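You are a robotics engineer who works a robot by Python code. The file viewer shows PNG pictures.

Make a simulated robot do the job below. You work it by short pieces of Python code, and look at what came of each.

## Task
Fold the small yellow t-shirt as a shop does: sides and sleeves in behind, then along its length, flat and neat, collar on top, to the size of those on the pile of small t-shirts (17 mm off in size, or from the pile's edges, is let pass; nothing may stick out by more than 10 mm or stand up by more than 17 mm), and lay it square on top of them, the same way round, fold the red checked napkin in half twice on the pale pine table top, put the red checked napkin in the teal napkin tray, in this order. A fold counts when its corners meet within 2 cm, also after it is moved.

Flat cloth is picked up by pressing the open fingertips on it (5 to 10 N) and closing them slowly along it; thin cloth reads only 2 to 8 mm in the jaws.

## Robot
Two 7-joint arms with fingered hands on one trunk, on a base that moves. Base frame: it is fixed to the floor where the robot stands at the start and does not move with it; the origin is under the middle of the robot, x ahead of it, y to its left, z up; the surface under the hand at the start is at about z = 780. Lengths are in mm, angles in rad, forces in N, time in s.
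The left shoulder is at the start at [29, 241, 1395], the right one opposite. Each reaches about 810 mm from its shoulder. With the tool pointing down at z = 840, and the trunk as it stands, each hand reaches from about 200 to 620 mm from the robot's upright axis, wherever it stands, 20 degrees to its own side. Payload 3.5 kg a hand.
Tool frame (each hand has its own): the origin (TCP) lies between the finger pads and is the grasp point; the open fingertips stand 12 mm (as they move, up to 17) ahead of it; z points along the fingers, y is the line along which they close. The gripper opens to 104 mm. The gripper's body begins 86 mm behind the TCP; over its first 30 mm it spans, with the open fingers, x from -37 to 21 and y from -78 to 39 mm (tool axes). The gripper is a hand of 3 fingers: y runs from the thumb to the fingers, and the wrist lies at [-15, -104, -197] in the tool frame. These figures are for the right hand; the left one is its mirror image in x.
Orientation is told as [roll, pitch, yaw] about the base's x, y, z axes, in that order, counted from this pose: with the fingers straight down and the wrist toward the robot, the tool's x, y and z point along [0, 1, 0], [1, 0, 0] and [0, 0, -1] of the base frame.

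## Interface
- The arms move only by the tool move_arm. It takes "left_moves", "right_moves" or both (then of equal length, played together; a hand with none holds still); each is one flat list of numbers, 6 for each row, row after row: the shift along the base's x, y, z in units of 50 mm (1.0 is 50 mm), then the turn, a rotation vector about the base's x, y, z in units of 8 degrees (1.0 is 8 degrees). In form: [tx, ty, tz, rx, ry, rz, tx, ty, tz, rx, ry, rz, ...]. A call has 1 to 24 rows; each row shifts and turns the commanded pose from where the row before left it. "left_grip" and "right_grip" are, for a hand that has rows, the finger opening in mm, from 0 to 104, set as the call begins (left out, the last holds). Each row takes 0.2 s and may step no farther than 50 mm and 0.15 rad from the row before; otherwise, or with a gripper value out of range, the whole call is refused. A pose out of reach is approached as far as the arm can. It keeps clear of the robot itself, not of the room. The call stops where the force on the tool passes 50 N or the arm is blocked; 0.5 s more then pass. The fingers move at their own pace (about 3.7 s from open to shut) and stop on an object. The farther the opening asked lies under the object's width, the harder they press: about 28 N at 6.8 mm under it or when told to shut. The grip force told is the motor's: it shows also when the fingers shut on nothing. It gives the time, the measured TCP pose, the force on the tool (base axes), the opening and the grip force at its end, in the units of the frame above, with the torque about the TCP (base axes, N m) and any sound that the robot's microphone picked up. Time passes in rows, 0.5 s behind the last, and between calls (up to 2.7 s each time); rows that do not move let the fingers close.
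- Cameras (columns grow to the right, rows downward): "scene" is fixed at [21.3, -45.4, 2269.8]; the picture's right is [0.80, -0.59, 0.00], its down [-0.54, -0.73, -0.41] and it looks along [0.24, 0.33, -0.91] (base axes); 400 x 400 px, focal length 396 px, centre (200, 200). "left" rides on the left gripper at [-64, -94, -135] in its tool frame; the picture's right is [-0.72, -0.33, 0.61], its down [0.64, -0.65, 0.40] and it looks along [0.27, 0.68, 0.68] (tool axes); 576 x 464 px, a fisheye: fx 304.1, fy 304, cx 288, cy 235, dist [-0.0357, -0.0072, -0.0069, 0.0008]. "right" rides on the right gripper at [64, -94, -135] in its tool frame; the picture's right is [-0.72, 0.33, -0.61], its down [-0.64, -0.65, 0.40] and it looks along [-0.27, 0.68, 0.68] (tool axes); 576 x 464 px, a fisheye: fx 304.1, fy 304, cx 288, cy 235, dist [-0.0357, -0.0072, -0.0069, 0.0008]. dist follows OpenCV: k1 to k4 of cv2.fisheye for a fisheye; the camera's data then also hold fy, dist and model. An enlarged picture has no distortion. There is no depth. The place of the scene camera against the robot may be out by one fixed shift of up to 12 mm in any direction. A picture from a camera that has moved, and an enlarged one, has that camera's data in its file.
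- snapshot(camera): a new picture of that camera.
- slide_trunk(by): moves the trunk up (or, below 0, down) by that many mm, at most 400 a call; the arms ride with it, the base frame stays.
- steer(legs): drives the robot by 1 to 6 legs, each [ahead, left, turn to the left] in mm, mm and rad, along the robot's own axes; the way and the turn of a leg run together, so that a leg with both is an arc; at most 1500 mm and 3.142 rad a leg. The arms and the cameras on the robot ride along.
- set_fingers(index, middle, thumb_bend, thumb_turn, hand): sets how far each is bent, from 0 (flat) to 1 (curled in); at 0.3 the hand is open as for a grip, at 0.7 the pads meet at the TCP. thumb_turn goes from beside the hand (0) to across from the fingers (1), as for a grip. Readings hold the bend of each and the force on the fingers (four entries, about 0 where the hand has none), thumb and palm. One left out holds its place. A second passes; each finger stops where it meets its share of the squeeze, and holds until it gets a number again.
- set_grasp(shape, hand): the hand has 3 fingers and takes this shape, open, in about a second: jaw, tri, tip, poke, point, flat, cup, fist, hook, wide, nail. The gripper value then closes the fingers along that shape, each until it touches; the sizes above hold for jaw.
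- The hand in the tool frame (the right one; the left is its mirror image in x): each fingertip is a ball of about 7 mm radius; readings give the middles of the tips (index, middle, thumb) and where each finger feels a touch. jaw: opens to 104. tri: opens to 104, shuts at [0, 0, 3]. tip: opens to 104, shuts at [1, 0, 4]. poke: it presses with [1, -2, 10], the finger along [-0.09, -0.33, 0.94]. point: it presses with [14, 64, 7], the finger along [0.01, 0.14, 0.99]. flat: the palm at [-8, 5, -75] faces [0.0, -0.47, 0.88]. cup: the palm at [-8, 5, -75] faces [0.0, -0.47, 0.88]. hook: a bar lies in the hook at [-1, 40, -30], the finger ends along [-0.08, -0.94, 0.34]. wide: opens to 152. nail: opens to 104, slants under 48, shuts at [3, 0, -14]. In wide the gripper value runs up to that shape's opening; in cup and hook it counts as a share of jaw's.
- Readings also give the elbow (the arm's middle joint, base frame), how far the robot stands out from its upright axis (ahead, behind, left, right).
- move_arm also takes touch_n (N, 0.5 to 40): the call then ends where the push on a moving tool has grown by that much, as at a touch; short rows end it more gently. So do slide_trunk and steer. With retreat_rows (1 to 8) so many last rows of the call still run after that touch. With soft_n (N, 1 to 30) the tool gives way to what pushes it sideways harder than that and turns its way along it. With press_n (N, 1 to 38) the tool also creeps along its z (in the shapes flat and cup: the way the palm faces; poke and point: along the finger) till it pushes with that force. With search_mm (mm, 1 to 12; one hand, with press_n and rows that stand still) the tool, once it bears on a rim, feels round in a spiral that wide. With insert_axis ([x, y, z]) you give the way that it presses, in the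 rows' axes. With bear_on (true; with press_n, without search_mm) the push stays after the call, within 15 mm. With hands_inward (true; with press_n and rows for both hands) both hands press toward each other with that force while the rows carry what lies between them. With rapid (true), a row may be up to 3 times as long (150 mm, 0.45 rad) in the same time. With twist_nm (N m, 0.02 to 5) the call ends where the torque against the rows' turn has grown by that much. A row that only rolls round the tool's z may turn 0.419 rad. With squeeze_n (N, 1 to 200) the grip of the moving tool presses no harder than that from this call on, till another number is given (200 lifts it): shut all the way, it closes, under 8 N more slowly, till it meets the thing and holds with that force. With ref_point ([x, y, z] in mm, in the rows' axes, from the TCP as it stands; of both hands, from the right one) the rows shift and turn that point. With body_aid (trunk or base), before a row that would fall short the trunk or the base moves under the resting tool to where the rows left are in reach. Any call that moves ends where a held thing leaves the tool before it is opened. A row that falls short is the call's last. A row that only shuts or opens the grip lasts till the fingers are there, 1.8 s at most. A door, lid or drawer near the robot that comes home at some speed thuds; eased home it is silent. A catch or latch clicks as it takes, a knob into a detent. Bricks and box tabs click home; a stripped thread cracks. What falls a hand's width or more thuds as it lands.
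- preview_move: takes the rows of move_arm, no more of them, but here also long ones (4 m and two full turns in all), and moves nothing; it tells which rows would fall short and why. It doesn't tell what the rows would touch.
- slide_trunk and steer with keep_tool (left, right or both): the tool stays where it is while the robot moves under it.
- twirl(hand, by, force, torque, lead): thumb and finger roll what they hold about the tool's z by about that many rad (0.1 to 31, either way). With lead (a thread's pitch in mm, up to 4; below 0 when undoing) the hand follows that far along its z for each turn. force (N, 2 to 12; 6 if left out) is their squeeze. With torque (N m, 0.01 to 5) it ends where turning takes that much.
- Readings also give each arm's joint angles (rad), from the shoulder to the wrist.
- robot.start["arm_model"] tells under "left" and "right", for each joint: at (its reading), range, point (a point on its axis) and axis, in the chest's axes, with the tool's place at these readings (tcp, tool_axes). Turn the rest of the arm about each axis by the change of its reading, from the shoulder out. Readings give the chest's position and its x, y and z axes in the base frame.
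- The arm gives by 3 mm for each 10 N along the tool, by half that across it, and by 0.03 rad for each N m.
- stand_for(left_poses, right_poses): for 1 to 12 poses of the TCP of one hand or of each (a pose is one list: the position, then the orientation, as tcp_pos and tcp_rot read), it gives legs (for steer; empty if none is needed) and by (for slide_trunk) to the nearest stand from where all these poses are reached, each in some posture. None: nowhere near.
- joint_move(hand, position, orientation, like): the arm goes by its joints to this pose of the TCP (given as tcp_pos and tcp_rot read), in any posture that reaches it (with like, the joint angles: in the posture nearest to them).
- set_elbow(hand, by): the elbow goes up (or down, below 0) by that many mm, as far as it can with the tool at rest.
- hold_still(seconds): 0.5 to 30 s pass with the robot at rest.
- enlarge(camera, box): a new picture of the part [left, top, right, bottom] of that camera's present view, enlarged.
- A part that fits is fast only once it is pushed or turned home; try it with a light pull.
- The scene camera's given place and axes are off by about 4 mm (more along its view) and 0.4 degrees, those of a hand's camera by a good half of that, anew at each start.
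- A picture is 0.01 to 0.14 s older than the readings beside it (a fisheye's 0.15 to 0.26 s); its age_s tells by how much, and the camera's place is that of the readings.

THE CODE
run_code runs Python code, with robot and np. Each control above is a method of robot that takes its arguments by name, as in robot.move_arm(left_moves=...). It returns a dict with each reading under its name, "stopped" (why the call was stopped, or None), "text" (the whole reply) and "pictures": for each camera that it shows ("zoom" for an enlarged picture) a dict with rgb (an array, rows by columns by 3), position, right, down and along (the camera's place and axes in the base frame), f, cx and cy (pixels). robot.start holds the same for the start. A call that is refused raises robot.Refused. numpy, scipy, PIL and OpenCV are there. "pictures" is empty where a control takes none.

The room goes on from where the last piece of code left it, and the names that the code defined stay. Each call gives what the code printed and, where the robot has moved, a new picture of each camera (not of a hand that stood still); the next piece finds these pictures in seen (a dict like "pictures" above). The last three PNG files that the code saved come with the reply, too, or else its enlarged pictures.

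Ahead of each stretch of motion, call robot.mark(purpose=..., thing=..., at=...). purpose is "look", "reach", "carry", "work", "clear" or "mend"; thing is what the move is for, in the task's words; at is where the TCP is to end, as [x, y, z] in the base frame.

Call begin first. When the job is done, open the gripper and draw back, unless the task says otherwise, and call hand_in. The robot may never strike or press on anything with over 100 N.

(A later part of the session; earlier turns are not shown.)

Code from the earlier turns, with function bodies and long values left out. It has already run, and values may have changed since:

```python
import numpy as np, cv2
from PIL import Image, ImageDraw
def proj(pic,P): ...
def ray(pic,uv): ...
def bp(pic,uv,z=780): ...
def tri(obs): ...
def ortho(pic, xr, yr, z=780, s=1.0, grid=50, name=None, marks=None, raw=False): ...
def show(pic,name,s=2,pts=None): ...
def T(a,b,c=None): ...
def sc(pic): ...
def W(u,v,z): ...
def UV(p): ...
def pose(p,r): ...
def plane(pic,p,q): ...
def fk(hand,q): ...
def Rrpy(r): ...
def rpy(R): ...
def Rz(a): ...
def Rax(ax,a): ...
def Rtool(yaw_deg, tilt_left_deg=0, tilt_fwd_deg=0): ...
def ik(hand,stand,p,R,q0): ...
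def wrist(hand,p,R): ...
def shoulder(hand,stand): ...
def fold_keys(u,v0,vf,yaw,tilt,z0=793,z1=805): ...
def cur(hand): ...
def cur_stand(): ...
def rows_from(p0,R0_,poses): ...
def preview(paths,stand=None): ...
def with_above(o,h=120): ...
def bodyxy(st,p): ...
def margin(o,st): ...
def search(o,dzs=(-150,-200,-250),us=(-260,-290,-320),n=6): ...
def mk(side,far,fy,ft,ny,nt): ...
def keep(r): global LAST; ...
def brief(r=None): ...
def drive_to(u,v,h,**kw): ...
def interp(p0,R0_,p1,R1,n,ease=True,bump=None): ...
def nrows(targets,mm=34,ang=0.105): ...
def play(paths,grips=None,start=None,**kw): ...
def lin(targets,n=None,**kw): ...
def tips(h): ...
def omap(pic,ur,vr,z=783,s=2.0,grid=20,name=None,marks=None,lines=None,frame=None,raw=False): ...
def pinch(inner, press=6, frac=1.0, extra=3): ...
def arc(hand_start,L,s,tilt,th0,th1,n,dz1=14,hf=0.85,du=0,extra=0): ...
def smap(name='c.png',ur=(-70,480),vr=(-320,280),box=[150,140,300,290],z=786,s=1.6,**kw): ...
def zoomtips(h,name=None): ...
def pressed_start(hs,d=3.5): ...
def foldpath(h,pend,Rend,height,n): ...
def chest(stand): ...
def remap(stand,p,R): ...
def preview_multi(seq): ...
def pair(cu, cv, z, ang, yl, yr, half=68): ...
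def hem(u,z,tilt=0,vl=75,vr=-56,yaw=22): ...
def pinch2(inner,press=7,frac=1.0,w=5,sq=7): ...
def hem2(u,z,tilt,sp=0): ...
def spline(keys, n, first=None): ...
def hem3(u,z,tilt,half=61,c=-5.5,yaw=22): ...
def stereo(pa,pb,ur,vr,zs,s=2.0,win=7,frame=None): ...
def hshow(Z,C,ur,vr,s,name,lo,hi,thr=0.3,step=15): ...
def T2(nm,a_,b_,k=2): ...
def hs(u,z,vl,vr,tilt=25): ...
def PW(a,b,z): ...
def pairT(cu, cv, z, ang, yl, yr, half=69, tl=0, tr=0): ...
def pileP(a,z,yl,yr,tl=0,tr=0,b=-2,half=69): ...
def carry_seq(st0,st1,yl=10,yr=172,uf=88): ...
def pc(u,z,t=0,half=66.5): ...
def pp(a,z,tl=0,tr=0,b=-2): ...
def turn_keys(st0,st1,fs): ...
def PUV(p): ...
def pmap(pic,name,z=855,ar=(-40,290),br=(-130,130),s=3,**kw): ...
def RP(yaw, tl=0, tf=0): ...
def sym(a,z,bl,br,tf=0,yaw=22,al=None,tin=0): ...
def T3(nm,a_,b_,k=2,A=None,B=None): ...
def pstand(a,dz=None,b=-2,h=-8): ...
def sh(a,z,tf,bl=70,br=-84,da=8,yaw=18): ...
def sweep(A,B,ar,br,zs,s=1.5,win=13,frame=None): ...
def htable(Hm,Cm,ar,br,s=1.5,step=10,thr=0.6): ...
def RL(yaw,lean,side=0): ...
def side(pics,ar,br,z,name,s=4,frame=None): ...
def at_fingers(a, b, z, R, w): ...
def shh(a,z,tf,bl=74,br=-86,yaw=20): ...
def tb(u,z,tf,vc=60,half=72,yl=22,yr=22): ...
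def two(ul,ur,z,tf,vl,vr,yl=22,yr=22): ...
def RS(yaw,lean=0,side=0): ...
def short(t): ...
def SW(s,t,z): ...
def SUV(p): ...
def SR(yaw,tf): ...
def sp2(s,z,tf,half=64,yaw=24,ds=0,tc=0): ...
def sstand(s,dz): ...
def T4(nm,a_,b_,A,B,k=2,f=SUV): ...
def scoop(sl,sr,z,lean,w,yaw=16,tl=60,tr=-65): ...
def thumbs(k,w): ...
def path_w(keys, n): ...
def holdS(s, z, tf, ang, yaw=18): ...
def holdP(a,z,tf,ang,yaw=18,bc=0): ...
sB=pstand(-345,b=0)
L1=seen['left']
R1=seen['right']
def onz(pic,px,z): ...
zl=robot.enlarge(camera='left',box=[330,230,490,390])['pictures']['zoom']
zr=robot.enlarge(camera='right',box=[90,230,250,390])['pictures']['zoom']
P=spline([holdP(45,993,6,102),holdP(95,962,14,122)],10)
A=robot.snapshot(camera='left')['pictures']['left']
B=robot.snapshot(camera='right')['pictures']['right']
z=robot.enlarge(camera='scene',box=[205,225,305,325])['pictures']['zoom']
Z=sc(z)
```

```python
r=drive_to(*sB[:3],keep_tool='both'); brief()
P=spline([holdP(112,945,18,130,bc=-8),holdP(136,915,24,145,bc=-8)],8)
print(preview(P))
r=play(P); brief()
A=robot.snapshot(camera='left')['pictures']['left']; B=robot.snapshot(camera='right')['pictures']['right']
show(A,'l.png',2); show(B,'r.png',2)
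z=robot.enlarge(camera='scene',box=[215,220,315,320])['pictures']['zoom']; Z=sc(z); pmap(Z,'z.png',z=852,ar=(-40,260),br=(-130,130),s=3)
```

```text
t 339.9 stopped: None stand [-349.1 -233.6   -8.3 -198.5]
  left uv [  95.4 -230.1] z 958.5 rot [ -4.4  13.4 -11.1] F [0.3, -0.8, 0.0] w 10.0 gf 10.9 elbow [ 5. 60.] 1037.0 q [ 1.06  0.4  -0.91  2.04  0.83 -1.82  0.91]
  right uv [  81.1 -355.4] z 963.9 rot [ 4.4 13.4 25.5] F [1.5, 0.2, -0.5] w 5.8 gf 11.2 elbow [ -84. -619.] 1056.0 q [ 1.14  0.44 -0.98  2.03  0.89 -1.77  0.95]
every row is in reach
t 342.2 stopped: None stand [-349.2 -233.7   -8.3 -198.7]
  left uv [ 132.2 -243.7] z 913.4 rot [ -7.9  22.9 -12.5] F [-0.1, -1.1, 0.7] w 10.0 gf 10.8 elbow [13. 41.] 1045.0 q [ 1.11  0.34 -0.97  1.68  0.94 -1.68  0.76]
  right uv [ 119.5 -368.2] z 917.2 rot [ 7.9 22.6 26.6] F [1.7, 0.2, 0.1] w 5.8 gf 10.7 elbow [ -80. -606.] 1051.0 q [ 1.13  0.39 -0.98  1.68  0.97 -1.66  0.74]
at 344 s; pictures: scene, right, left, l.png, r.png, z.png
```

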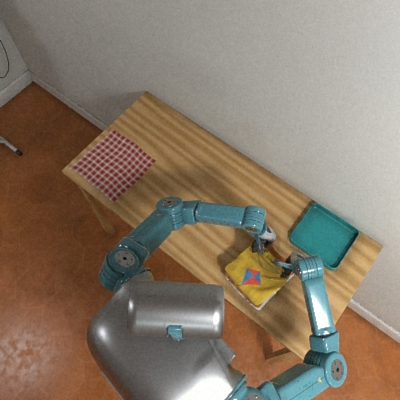

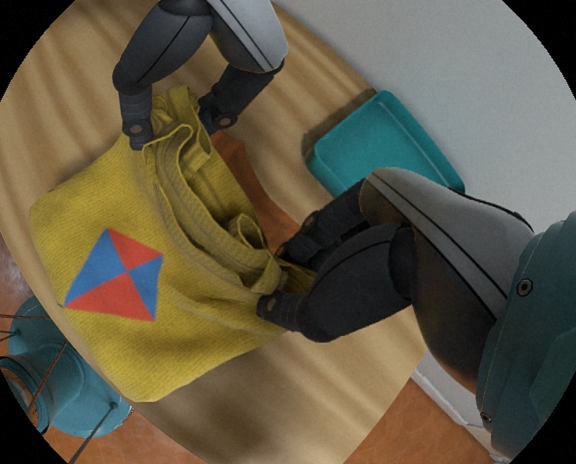

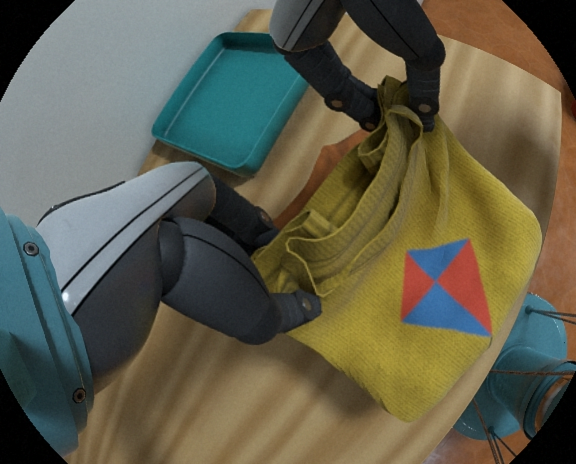

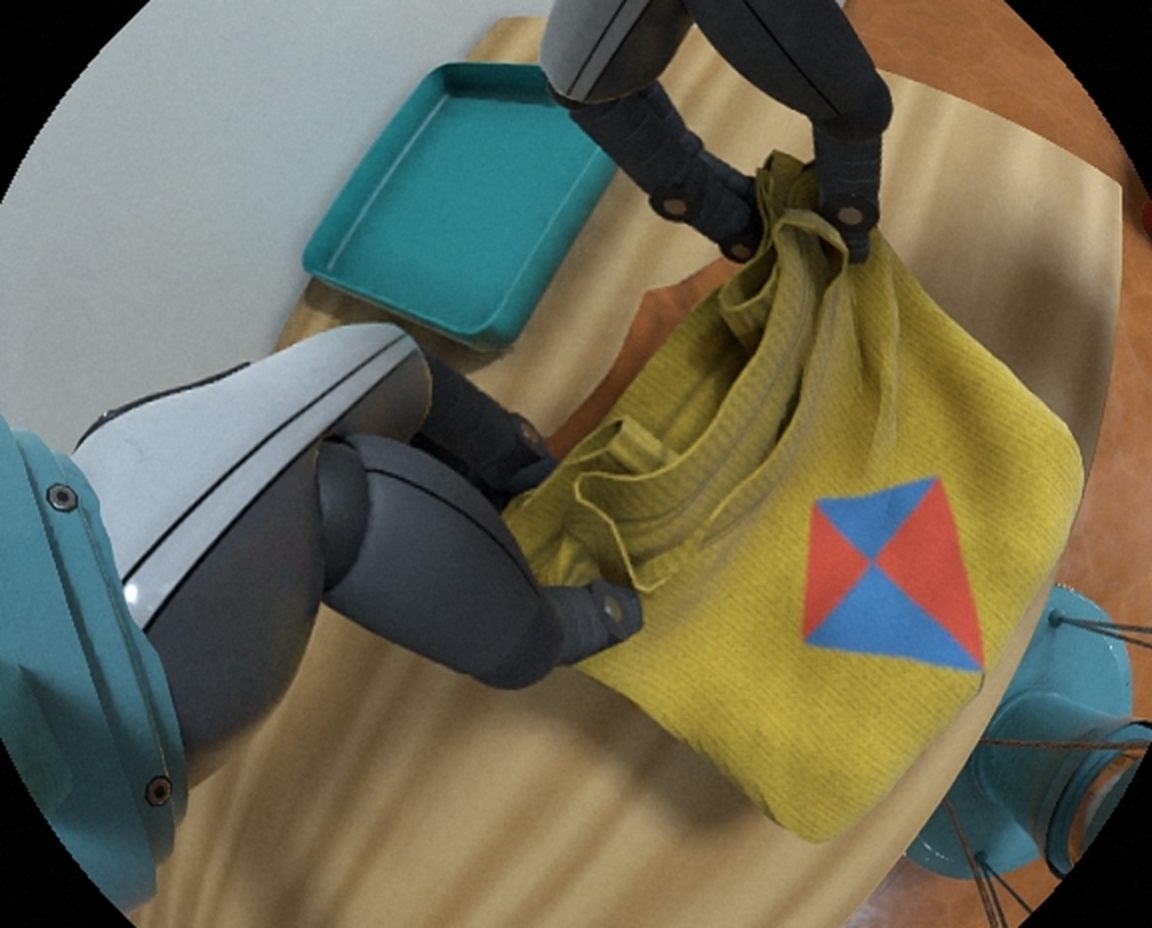

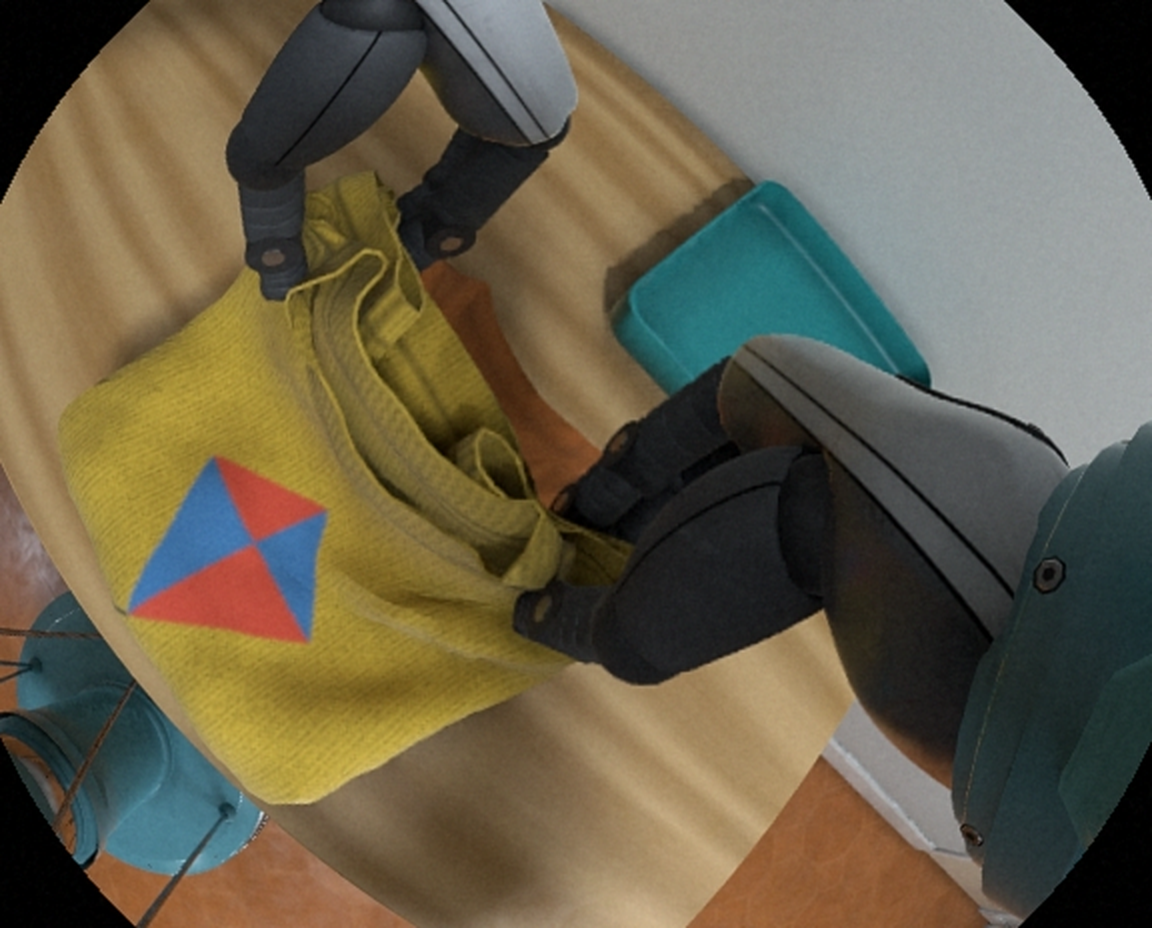

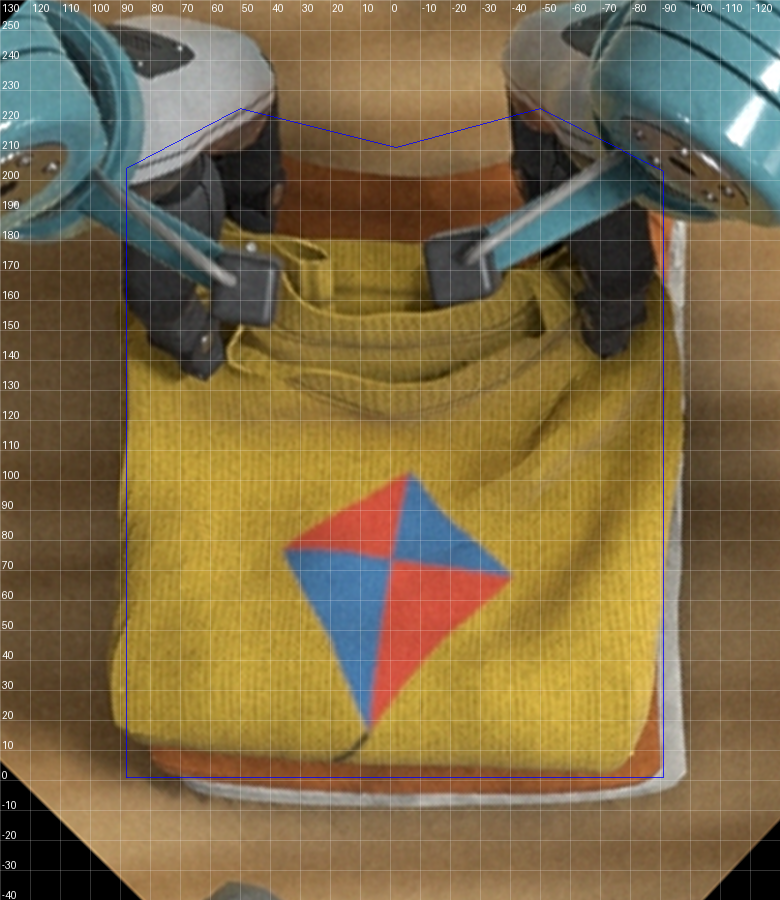

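```python
brief()
T4('print centre',(872,563),(253,543),A,B,f=PUV)
T4('print bottom',(982,672),(129,612),A,B,f=PUV)
T4('print left',(804,640),(216,456),A,B,f=PUV)
T4('print right',(939,477),(308,641),A,B,f=PUV)
T4('print top',(816,499),(327,511),A,B,f=PUV)
T4('left corner',(820,842),(60,425),A,B,f=PUV)
T4('right corner',(1080,450),(285,803),A,B,f=PUV)
side([A,B],(-30,200),(-130,130),858,'s.png',s=3)
for h in ('left','right'): print(h,PUV(cur(h)[0]).round(1),[ (PUV(t).round(0),round(t[2])) for t in tips(h)])
```

```text
t 342.2 stopped: None stand [-349.2 -233.7   -8.3 -198.7]
  left uv [ 132.2 -243.7] z 913.4 rot [ -7.9  22.9 -12.5] F [-0.1, -1.1, 0.7] w 10.0 gf 10.8 elbow [13. 41.] 1045.0 q [ 1.11  0.34 -0.97  1.68  0.94 -1.68  0.76]
  right uv [ 119.5 -368.2] z 917.2 rot [ 7.9 22.6 26.6] F [1.7, 0.2, 0.1] w 5.8 gf 10.7 elbow [ -80. -606.] 1051.0 q [ 1.13  0.39 -0.98  1.68  0.97 -1.66  0.74]
print centre [70.3 -2.5] 876.7 [0.4 0.4]
print bottom [15.5  4.6] 880.4 [1.4 1.4]
print left [74.5 31.4] 873.8 [0.8 0.8]
print right [ 66.4 -40. ] 877.3 [0.7 0.7]
print top [98.6 -8.8] 878.2 [0.2 0.2]
left corner [18.8 86.4] 867.5 [1.5 1.5]
right corner [ 24.2 -77.2] 888.0 [0.7 0.7]
left [132.9  54.6] [(array([138.,  47.]), 908), (array([143.,  62.]), 906), (array([122.,  57.]), 916)]
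right [137.6 -70.5] [(array([141., -61.]), 911), (array([148., -77.]), 908), (array([129., -72.]), 919)]
at 344 s; pictures: s.png
```

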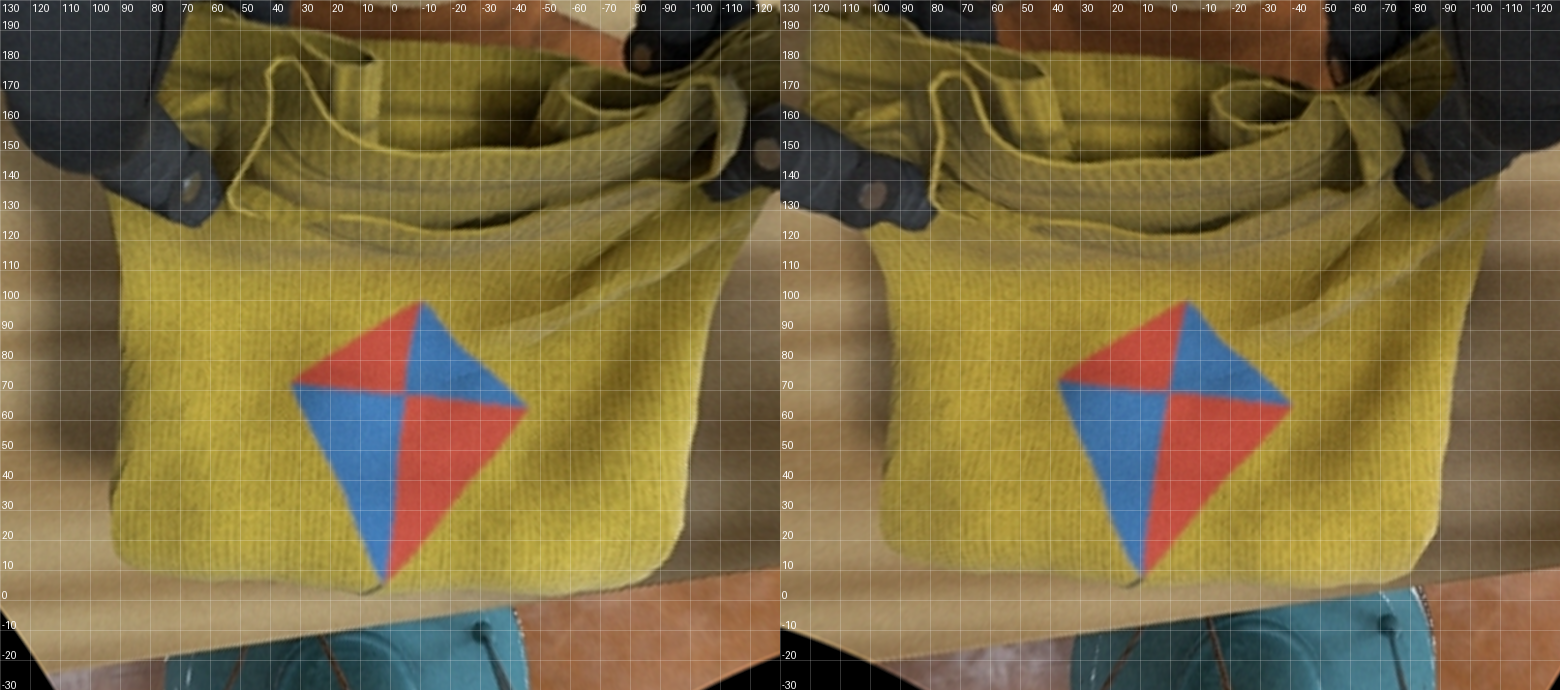

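```python
pics={k:v for k,v in globals().items() if isinstance(v,dict) and 'rgb' in v}
print({k:(np.round(v['position']).tolist(),v['rgb'].shape[:2]) for k,v in pics.items()})
zl=robot.enlarge(camera='left',box=[230,60,480,310])['pictures']['zoom']; Image.fromarray(zl['rgb']).resize((1152,1152),Image.LANCZOS).save('zl.png')
zr=robot.enlarge(camera='right',box=[90,70,340,320])['pictures']['zoom']; Image.fromarray(zr['rgb']).resize((1152,1152),Image.LANCZOS).save('zr.png')
print(zl['rgb'].shape)
```

```text
{'z': ([21.0, -45.0, 2270.0], (400, 400)), 'z1': ([21.0, -45.0, 2270.0], (400, 400)), 'z2': ([21.0, -45.0, 2270.0], (400, 400)), 'zr': ([224.0, 53.0, 1141.0], (576, 576)), 'zl': ([215.0, 112.0, 1137.0], (576, 576)), 'zs': ([21.0, -45.0, 2270.0], (400, 400)), 'za': ([246.0, 131.0, 1186.0], (576, 576)), 'zb': ([210.0, 273.0, 1158.0], (576, 576)), 'A': ([408.0, 128.0, 1082.0], (464, 576)), 'B': ([420.0, 69.0, 1085.0], (464, 576)), 'b_': ([42.0, 304.0, 819.0], (576, 576)), 'Pa': ([216.0, 239.0, 972.0], (464, 576)), 'Pa_z': ([216.0, 239.0, 972.0], (576, 576)), 'Pb_z': ([273.0, 150.0, 981.0], (576, 576)), 'a_': ([16.0, 396.0, 819.0], (576, 576)), 'Pl_z': ([453.0, 553.0, 945.0], (576, 576)), 'sn': ([222.0, 282.0, 984.0], (576, 576)), 'Pn': ([-83.0, 847.0, 1016.0], (464, 576)), 'Pn_r': ([106.0, 503.0, 984.0], (464, 576)), 'zr_': ([448.0, 346.0, 1019.0], (576, 576)), 'Z': ([40.0, -52.0, 2270.0], (400, 400)), 'zA': ([-4.0, 381.0, 918.0], (576, 576)), 'zB': ([20.0, 309.0, 916.0], (576, 576)), 'zS': ([40.0, -52.0, 2270.0], (400, 400)), 'sp': ([21.0, -45.0, 2270.0], (400, 400)), 'L': ([26.0, 395.0, 854.0], (464, 576)), 'Rr': ([48.0, 312.0, 853.0], (464, 576)), 'RA': ([166.0, 321.0, 1018.0], (464, 576)), 'RB': ([362.0, 68.0, 1051.0], (464, 576)), 'zz': ([362.0, 68.0, 1051.0], (576,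 576)), 'zC': ([309.0, 76.0, 1063.0], (576, 576)), 'zs_': ([40.0, -48.0, 2270.0], (400, 400)), 'zD': ([397.0, 125.0, 989.0], (576, 576)), 'zo': ([279.0, 32.0, 1129.0], (576, 576)), 'z0': ([21.0, -45.0, 2270.0], (400, 400)), 'zLA': ([453.0, 522.0, 1020.0], (576, 576)), 'LA': ([390.0, 620.0, 1046.0], (464, 576)), 'zLB': ([464.0, 511.0, 968.0], (576, 576)), 'c_': ([26.0, 395.0, 854.0], (576, 576)), 'd_': ([48.0, 312.0, 853.0], (576, 576)), 'L1': ([126.0, 415.0, 1160.0], (464, 576)), 'R1': ([144.0, 356.0, 1164.0], (464, 576))}
(576, 576, 3)
at 345 s; pictures: zl.png, zr.png
```

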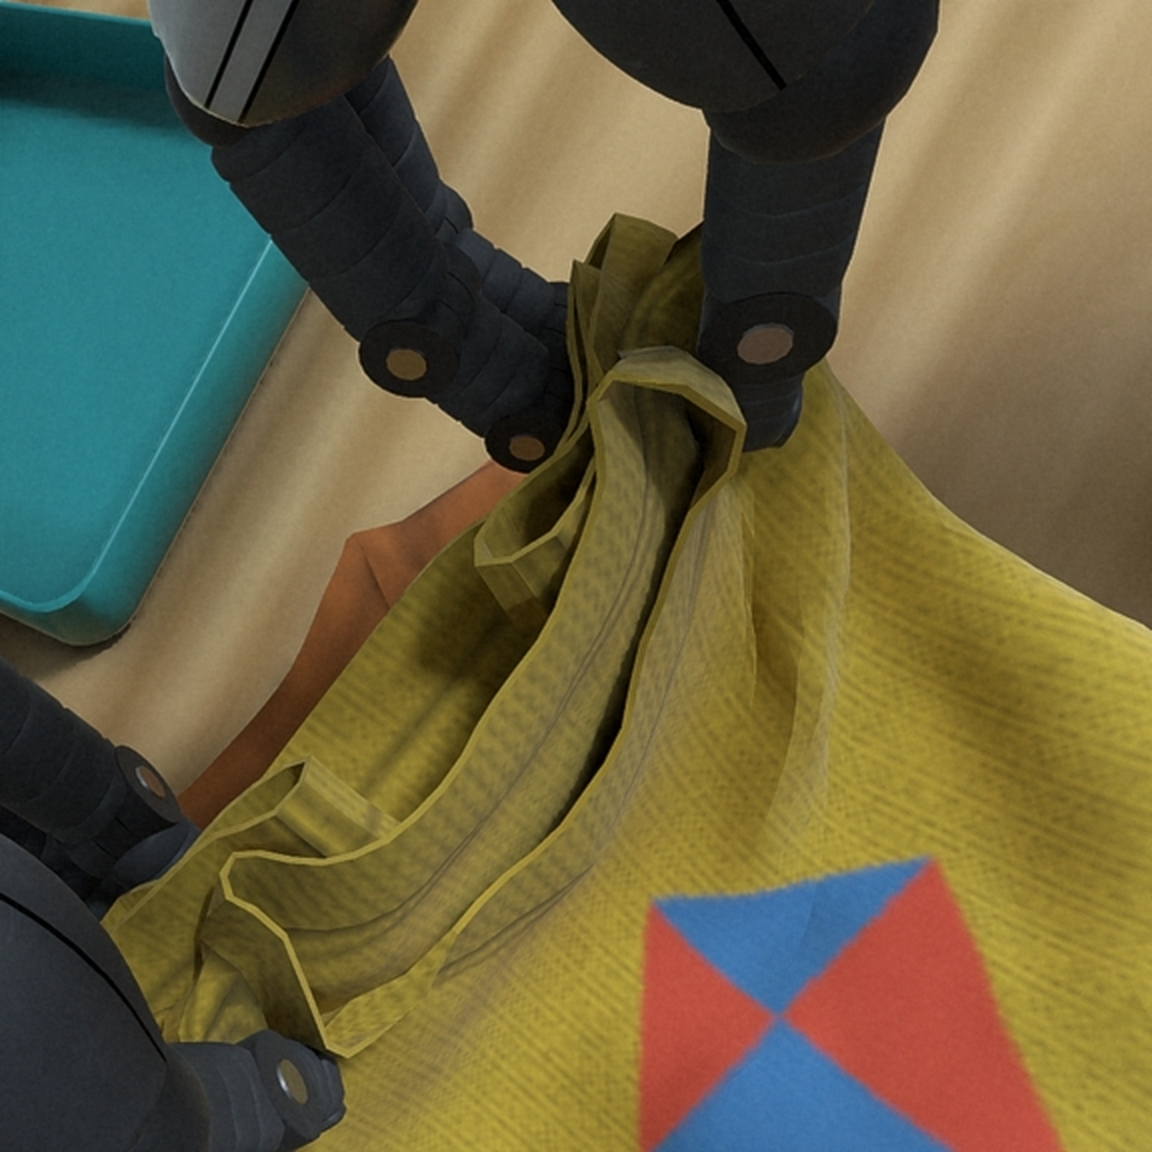

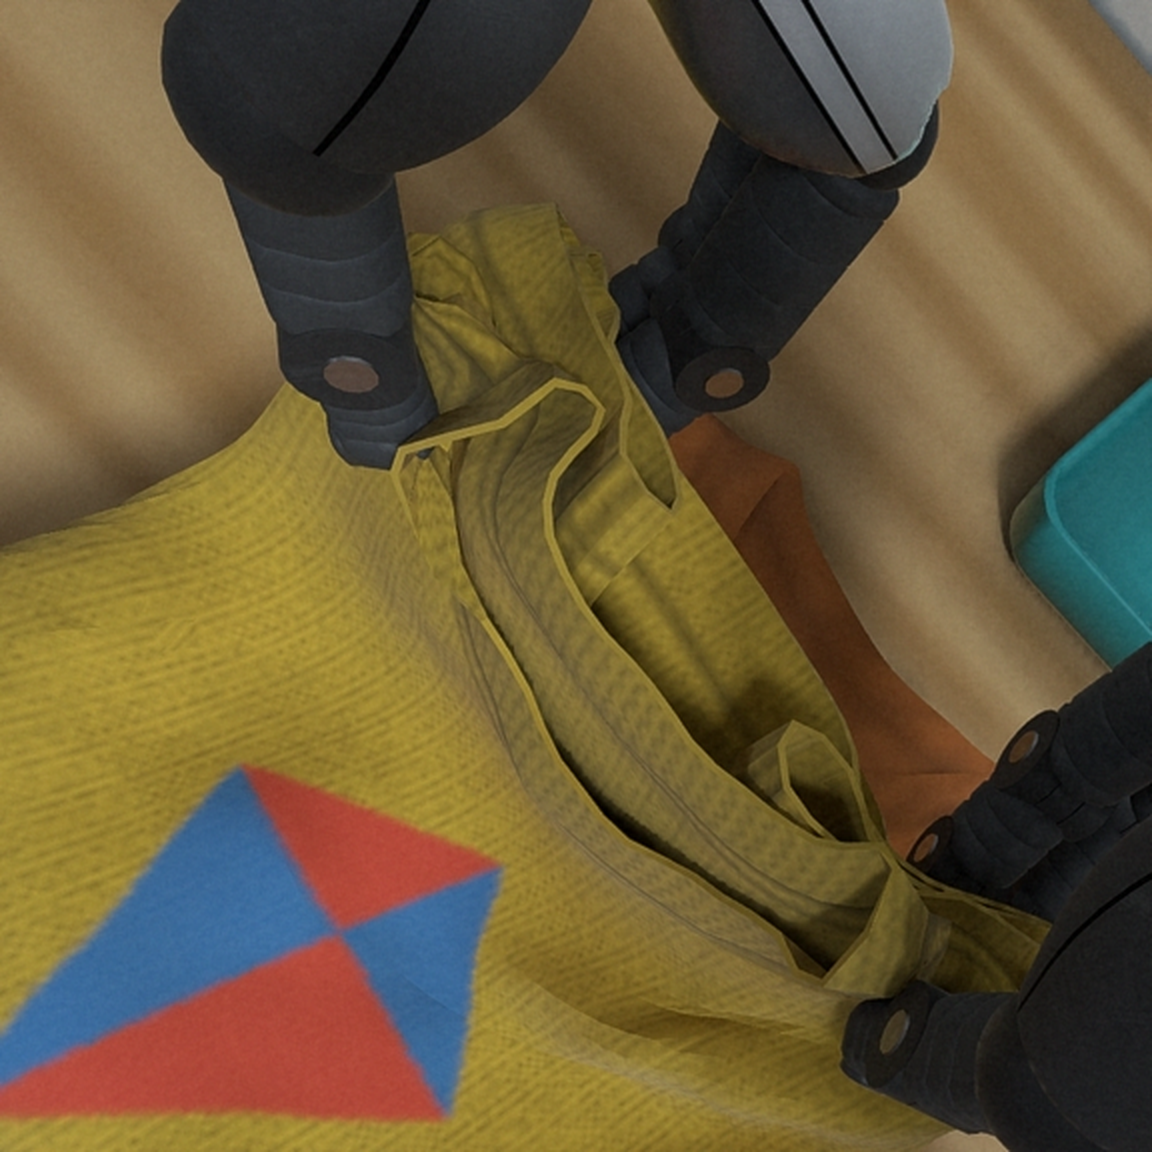

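```python
T4('L flap hem',(303,762),(672,508),zl,zr,f=PUV)
T4('R flap hem',(478,562),(793,722),zl,zr,f=PUV)
T4('L collar top',(232,855),(600,412),zl,zr,f=PUV)
T4('L collar tip2',(228,895),(557,382),zl,zr,f=PUV)
T4('L collar thumb',(345,1055),(397,450),zl,zr,f=PUV)
T4('R collar tip',(598,395),(888,845),zl,zr,f=PUV)
T4('R collar thumb',(742,425),(826,980),zl,zr,f=PUV)
T4('kite top',(653,902),(502,866),zl,zr,f=PUV)
T4('kite c',(779,1016),(340,934),zl,zr,f=PUV)
Hm,Cm=sweep(A,B,(-10,190),(-100,100),np.arange(835,945,2.0)); htable(Hm,Cm,(-10,190),(-100,100),thr=0.5)
side([L1,R1],(-20,240),(-110,110),840,'s.png',s=3)
```

```text
L flap hem [144.3  12. ] 943.2 [0.3 0.3]
R flap hem [138.3 -23.8] 948.4 [0.4 0.4]
L collar top [144.5  29.1] 943.2 [0.7 0.7]
L collar tip2 [140.5  33.9] 946.1 [0.3 0.3]
L collar thumb [119.1  44.3] 926.6 [1.3 1.3]
R collar tip [134.2 -44.8] 960.5 [0.2 0.2]
R collar thumb [120.  -54.7] 949.2 [0.1 0.1]
kite top [98.8 -8. ] 872.4 [0.4 0.4]
kite c [70.3 -2.7] 873.4 [0.5 0.5]
       95   85   75   65   55   45   35   25   15    5   -5  -15  -25  -35  -45  -55  -65  -75  -85  -95
 185  923    .  937  943    .    .    .    .  907  919  923  925  929  931    .    .  883  883  937    .
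 175    .    .    .  917    .  909  941  943  933  927  935  939  941  943  943  929    .    .  929    .
 165  853    .    .    .    .  941  941    .    .  921  943  943    .  941  941  935    .    .    .    .
 155  931    .    .    .    .  941  943    .    .  935  935  929  847  883  927  937  935    .  909    .
 145  925    .    .    .    .  939    .    .  943  943  943  941  865    .    .  941  937    .    .    .
 135    .    .    .    .    .  937    .    .    .  939  929  927  943  943    .    .    .    .    .    .
 125    .    .    .    .  943  931    .    .    .  943  941  943  943  943  939  913    .  923    .    .
 115  943    .    .  943  913    .  919  909  915  915  913  921  923  925  935  905  911  925  943  901
 105  877  877  879    .  913    .    .  873    .  877  913  921  925  891  897  901  905  903  893  891
  95  925  871  873  873  871  871  871  871  873  875  875  875  887  893  897  897  883  889  889  889
  85  943  919  937  875    .    .  871  875  877  877  873  873  875  883  879  879  881  887  887  887
  75  943  875  877  879    .    .  873  877  873  857  875  875  873  873  875  879  885  891  887  887
  65  869  875  941  881  887    .  873  875  875  879  879    .  881  881  877  887  889  891  887  887
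  55  937  873  877    .    .    .    .  877  879  881  881  891  887  883  901  889  891  885  885  885
  45  931  933  937    .    .    .    .    .  881    .  883  889  885  883    .  847    .  885  885  913
  35  909  915  923    .  937  943    .    .  883  885  891  889    .    .  923    .    .  887  885  903
  25  869  903  911  915  923    .    .  903  921  921  913  911    .    .  897  895  889  889  887  883
  15  881  889  895  901  901    .  893  899  901  903  893  891  885    .    .    .    .  885  885  877
   5  857  875  883  877  877  873  873  879  883  883  879  871  863  861    .  873    .    .    .  865
  -5  871  873  867  865  859  861  867  865  863  859  857  851  851  847  841  839    .    .    .    .
at 345 s; pictures: s.png
```

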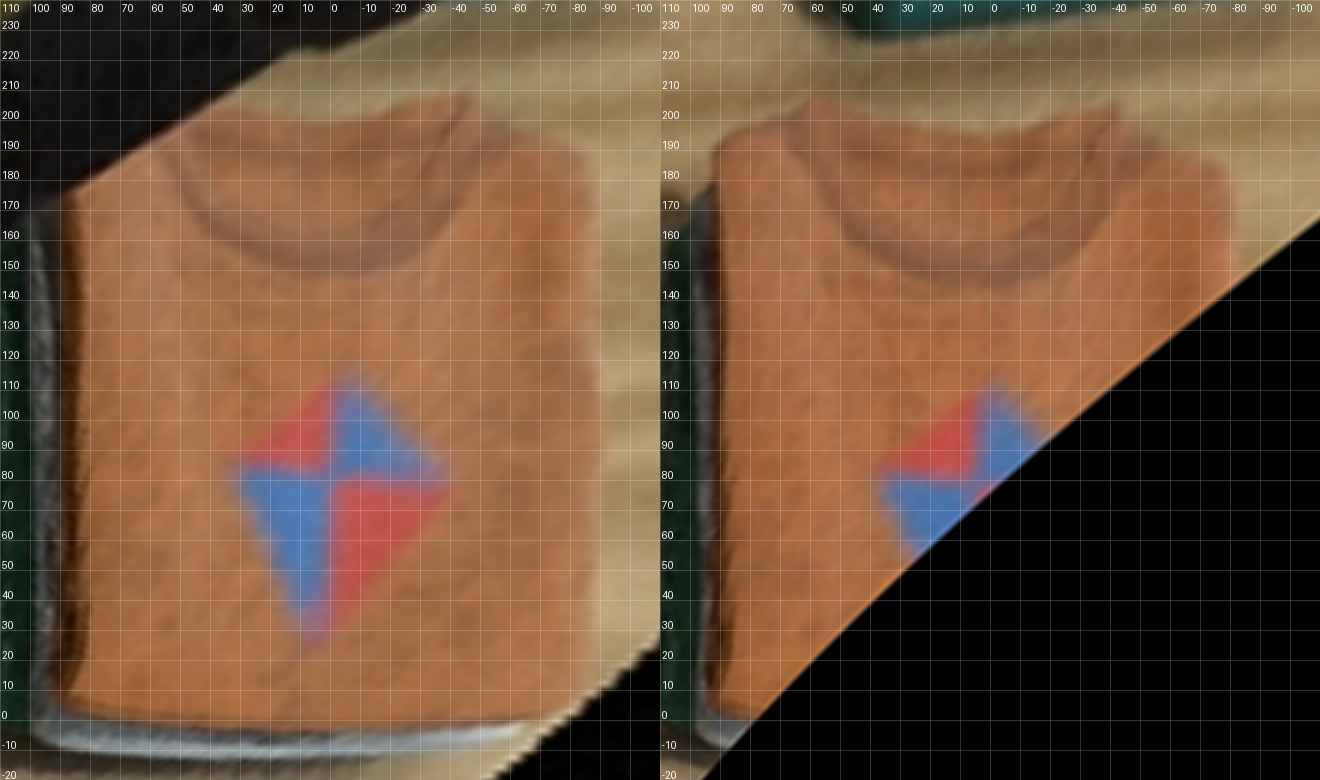

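```python
def relay_keys(bc=-3):
    return [holdP(100,975,14,118,bc=bc),holdP(60,1035,4,92,bc=bc),holdP(-14,1025,2,90,bc=bc),holdP(-18,985,3,92,bc=bc),holdP(25,980,7,104,bc=bc),holdP(70,955,14,122,bc=bc),holdP(108,912,24,145,bc=bc),holdP(135,878,32,165,bc=bc),holdP(165,862,36,178,bc=bc),holdP(215,858,8,180,bc=bc)]
for a0 in (-345,-375,-400,-420):
    st=pstand(a0,b=0)
    print(a0)
    try:
        preview_multi([(st,k) for k in relay_keys()])
    except Exception as e: print('ERR',e)
```

```text
-345
-375
-400
-420
at 345 s; pictures: scene
```

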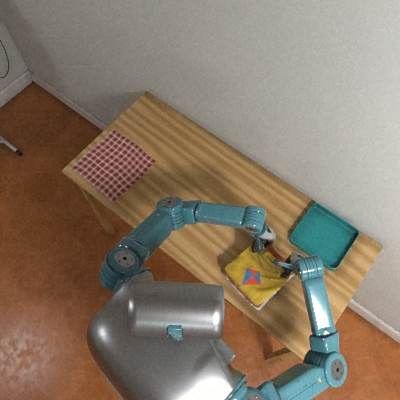

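```python
for a0 in (-345,-375,-400,-420):
    st=pstand(a0,b=0)
    print(a0, preview_multi([(st,k) for k in relay_keys()])[:700])
```

```text
-345 left hand would fall short: row 3, 4 (row 3: joint 4 at its end (1 is at the shoulder); short by 12.0 mm and 0.0 rad; another posture of the arm reaches the last pose; with body_aid the robot looks for a place from which the rows are in reach)
right hand would fall short: row 3, 4 (row 3: joint 4 at its end (1 is at the shoulder); short by 20.0 mm and 0.017 rad; another posture of the arm reaches the last pose; with body_aid the robot looks for a place from which the rows are in reach)
-375 every row is in reach
-400 every row is in reach
-420 every row is in reach
at 345 s; pictures: scene
```

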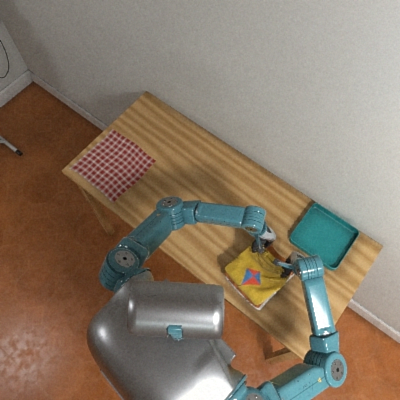

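```python
bc=-3
K1=[holdP(108,962,16,120,bc=bc),holdP(72,1035,12,95,bc=bc),holdP(15,1042,12,92,bc=bc),holdP(-4,1015,13,92,bc=bc),holdP(-2,988,13,95,bc=bc),holdP(30,980,13,108,bc=bc),holdP(68,960,15,122,bc=bc)]
P=spline(K1,24)
t=preview(P); print(t)
if t is None or 'every row' in str(t):
    robot.mark(purpose="mend", thing="small yellow t-shirt", at=[float(x) for x in PW(68,0,960)])
    r=play(P); brief()
    A=robot.snapshot(camera='left')['pictures']['left']; B=robot.snapshot(camera='right')['pictures']['right']
    show(A,'l.png',2); show(B,'r.png',2)
    z=robot.enlarge(camera='scene',box=[205,225,305,325])['pictures']['zoom']; Z=sc(z); pmap(Z,'z.png',z=852,ar=(-60,240),br=(-130,130),s=3)
```

```text
every row is in reach
t 350.2 stopped: None stand [-349.2 -233.7   -8.3 -198.1]
  left uv [  67.1 -229.8] z 957.1 rot [ -4.5  13.9 -11.5] F [-0.2, -0.6, 0.7] w 10.0 gf 11.0 elbow [31. 98.] 1127.0 q [ 1.43  0.57 -1.35  2.14  1.05 -1.54  1.21]
  right uv [  53.1 -354. ] z 962.1 rot [ 4.7 14.4 25.9] F [0.8, -0.2, -0.6] w 5.8 gf 10.5 elbow [ -79. -656.] 1127.0 q [ 1.42  0.58 -1.32  2.13  1.08 -1.55  1.18]
at 350 s; pictures: scene, right, left, l.png, r.png, z.png
```

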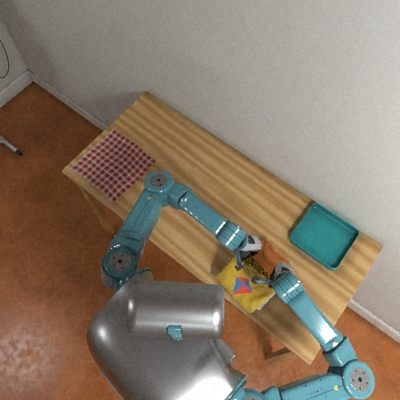

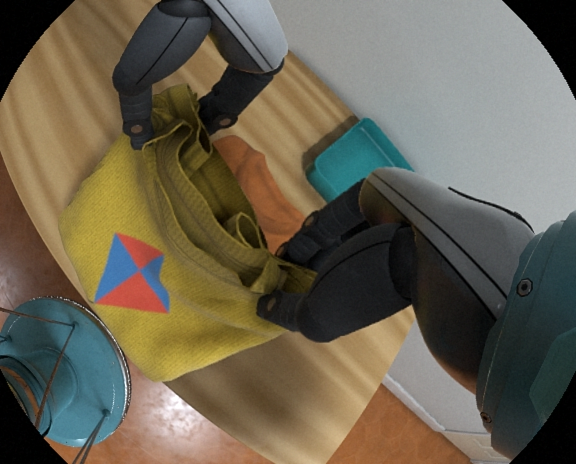

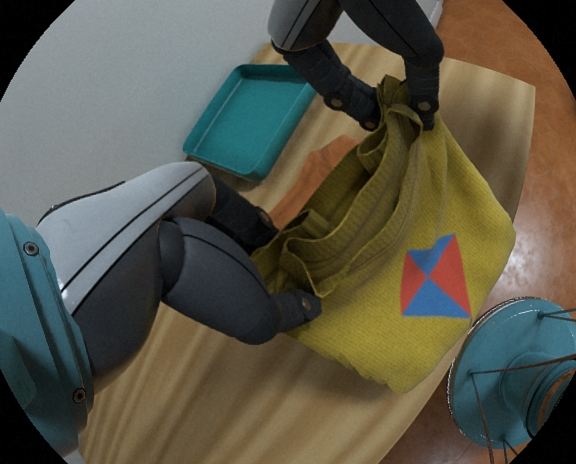

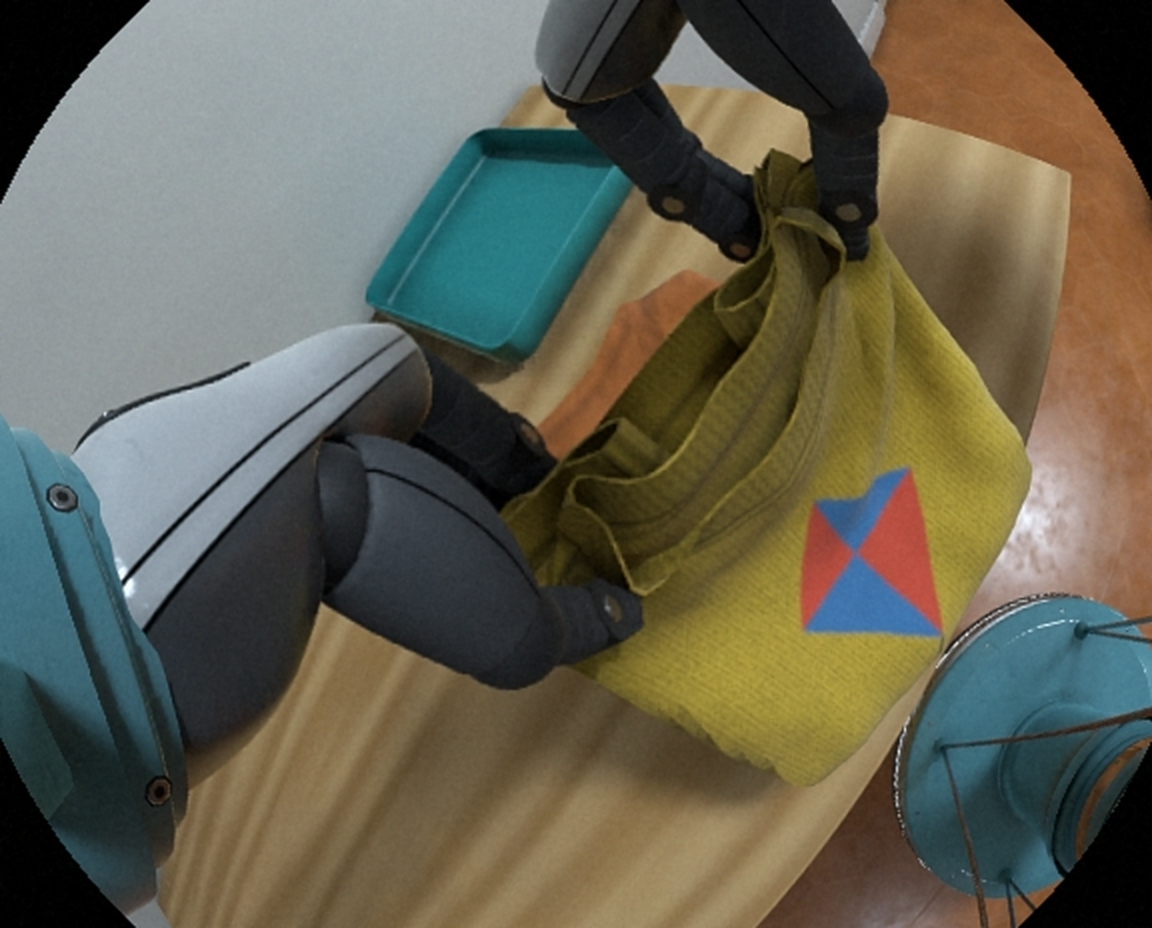

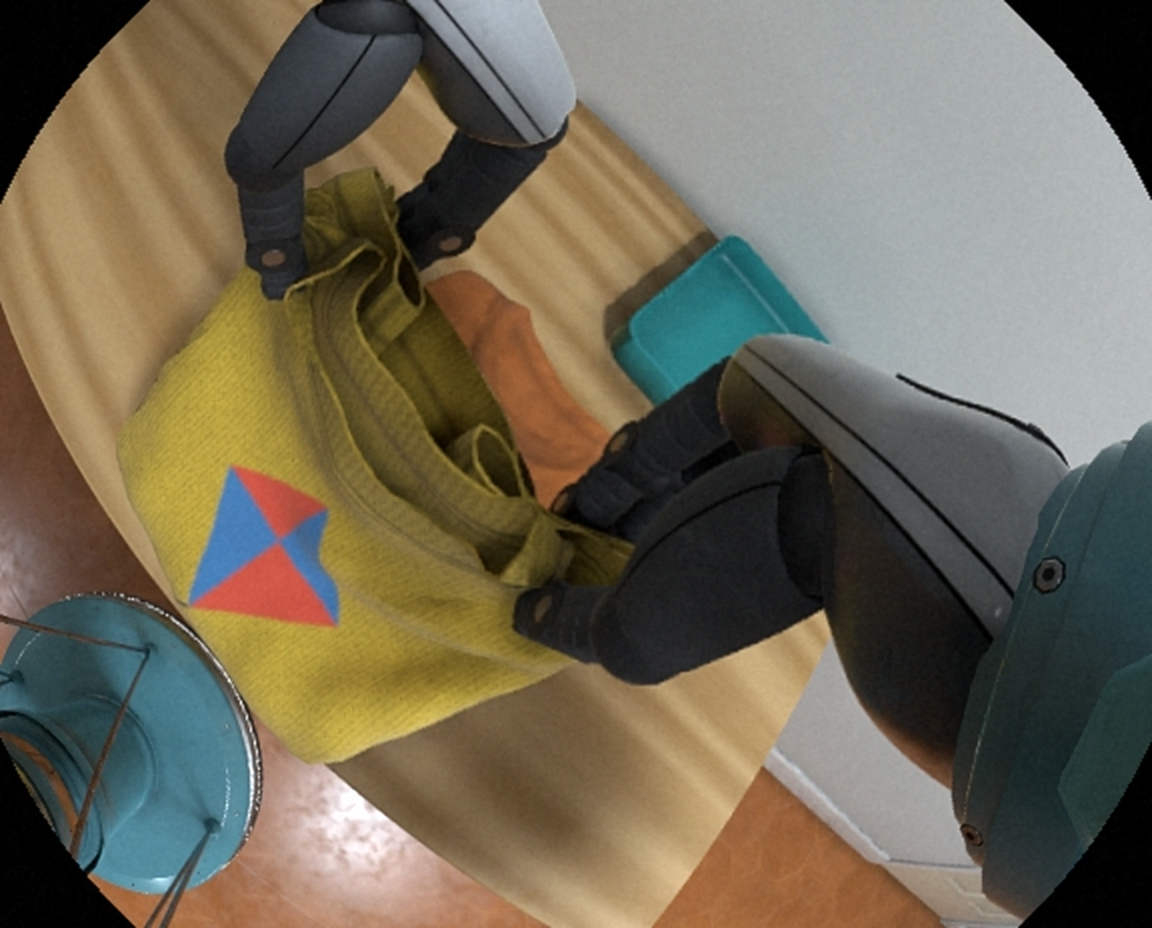

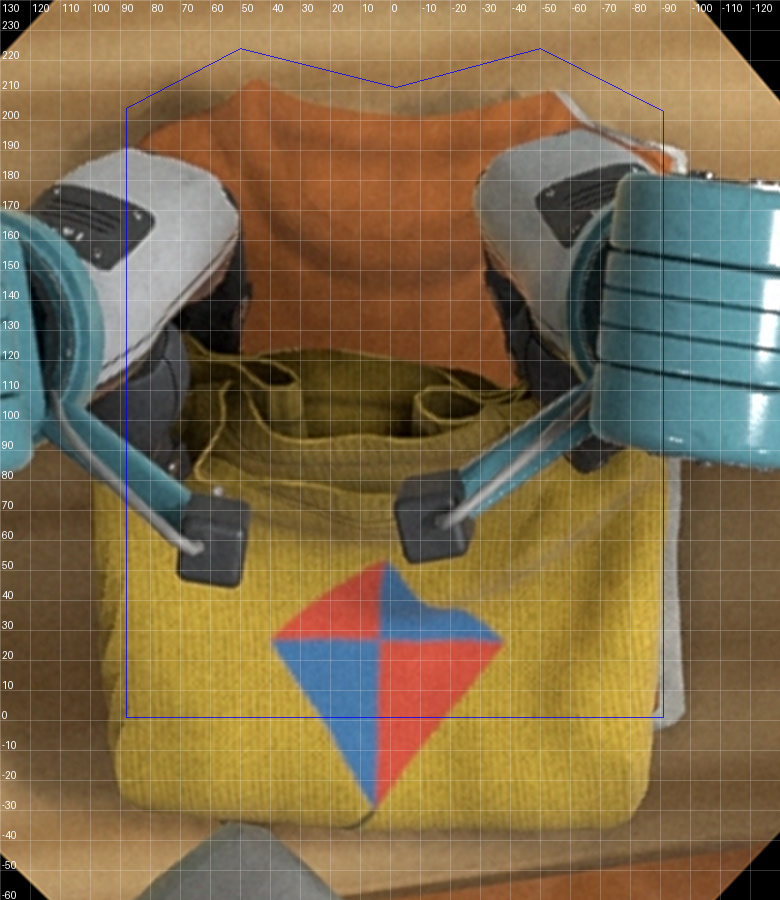

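```python
robot.mark(purpose="carry", thing="small yellow t-shirt", at=[float(x) for x in PW(150,0,865)])
P=spline([holdP(80,958,16,125,bc=bc),holdP(115,914,24,145,bc=bc)],8)
r=play(P); brief()
def look3(ar=(-60,240),zz=860):
    global A,B,z,Z
    A=robot.snapshot(camera='left')['pictures']['left']; B=robot.snapshot(camera='right')['pictures']['right']
    z=robot.enlarge(camera='scene',box=[205,220,315,330])['pictures']['zoom']; Z=sc(z); pmap(Z,'z.png',z=852,ar=ar,br=(-130,130),s=3)
    side([A,B],ar,(-120,120),zz,'s.png',s=3)
look3(zz=872)
```

```text
t 352.4 stopped: None stand [-349.2 -233.7   -8.3 -198.7]
  left uv [ 113.1 -236. ] z 911.7 rot [ -7.9  22.5 -12.6] F [-0.5, -1.2, 0.5] w 10.0 gf 11.2 elbow [32. 79.] 1108.0 q [ 1.37  0.5  -1.35  1.78  1.16 -1.43  0.96]
  right uv [  99.8 -360.6] z 916.3 rot [ 8.  22.6 26.5] F [1.9, 0.4, -0.2] w 5.8 gf 11.0 elbow [ -69. -637.] 1112.0 q [ 1.38  0.51 -1.35  1.77  1.18 -1.43  0.95]
at 352 s; pictures: scene, right, left, z.png, s.png
```

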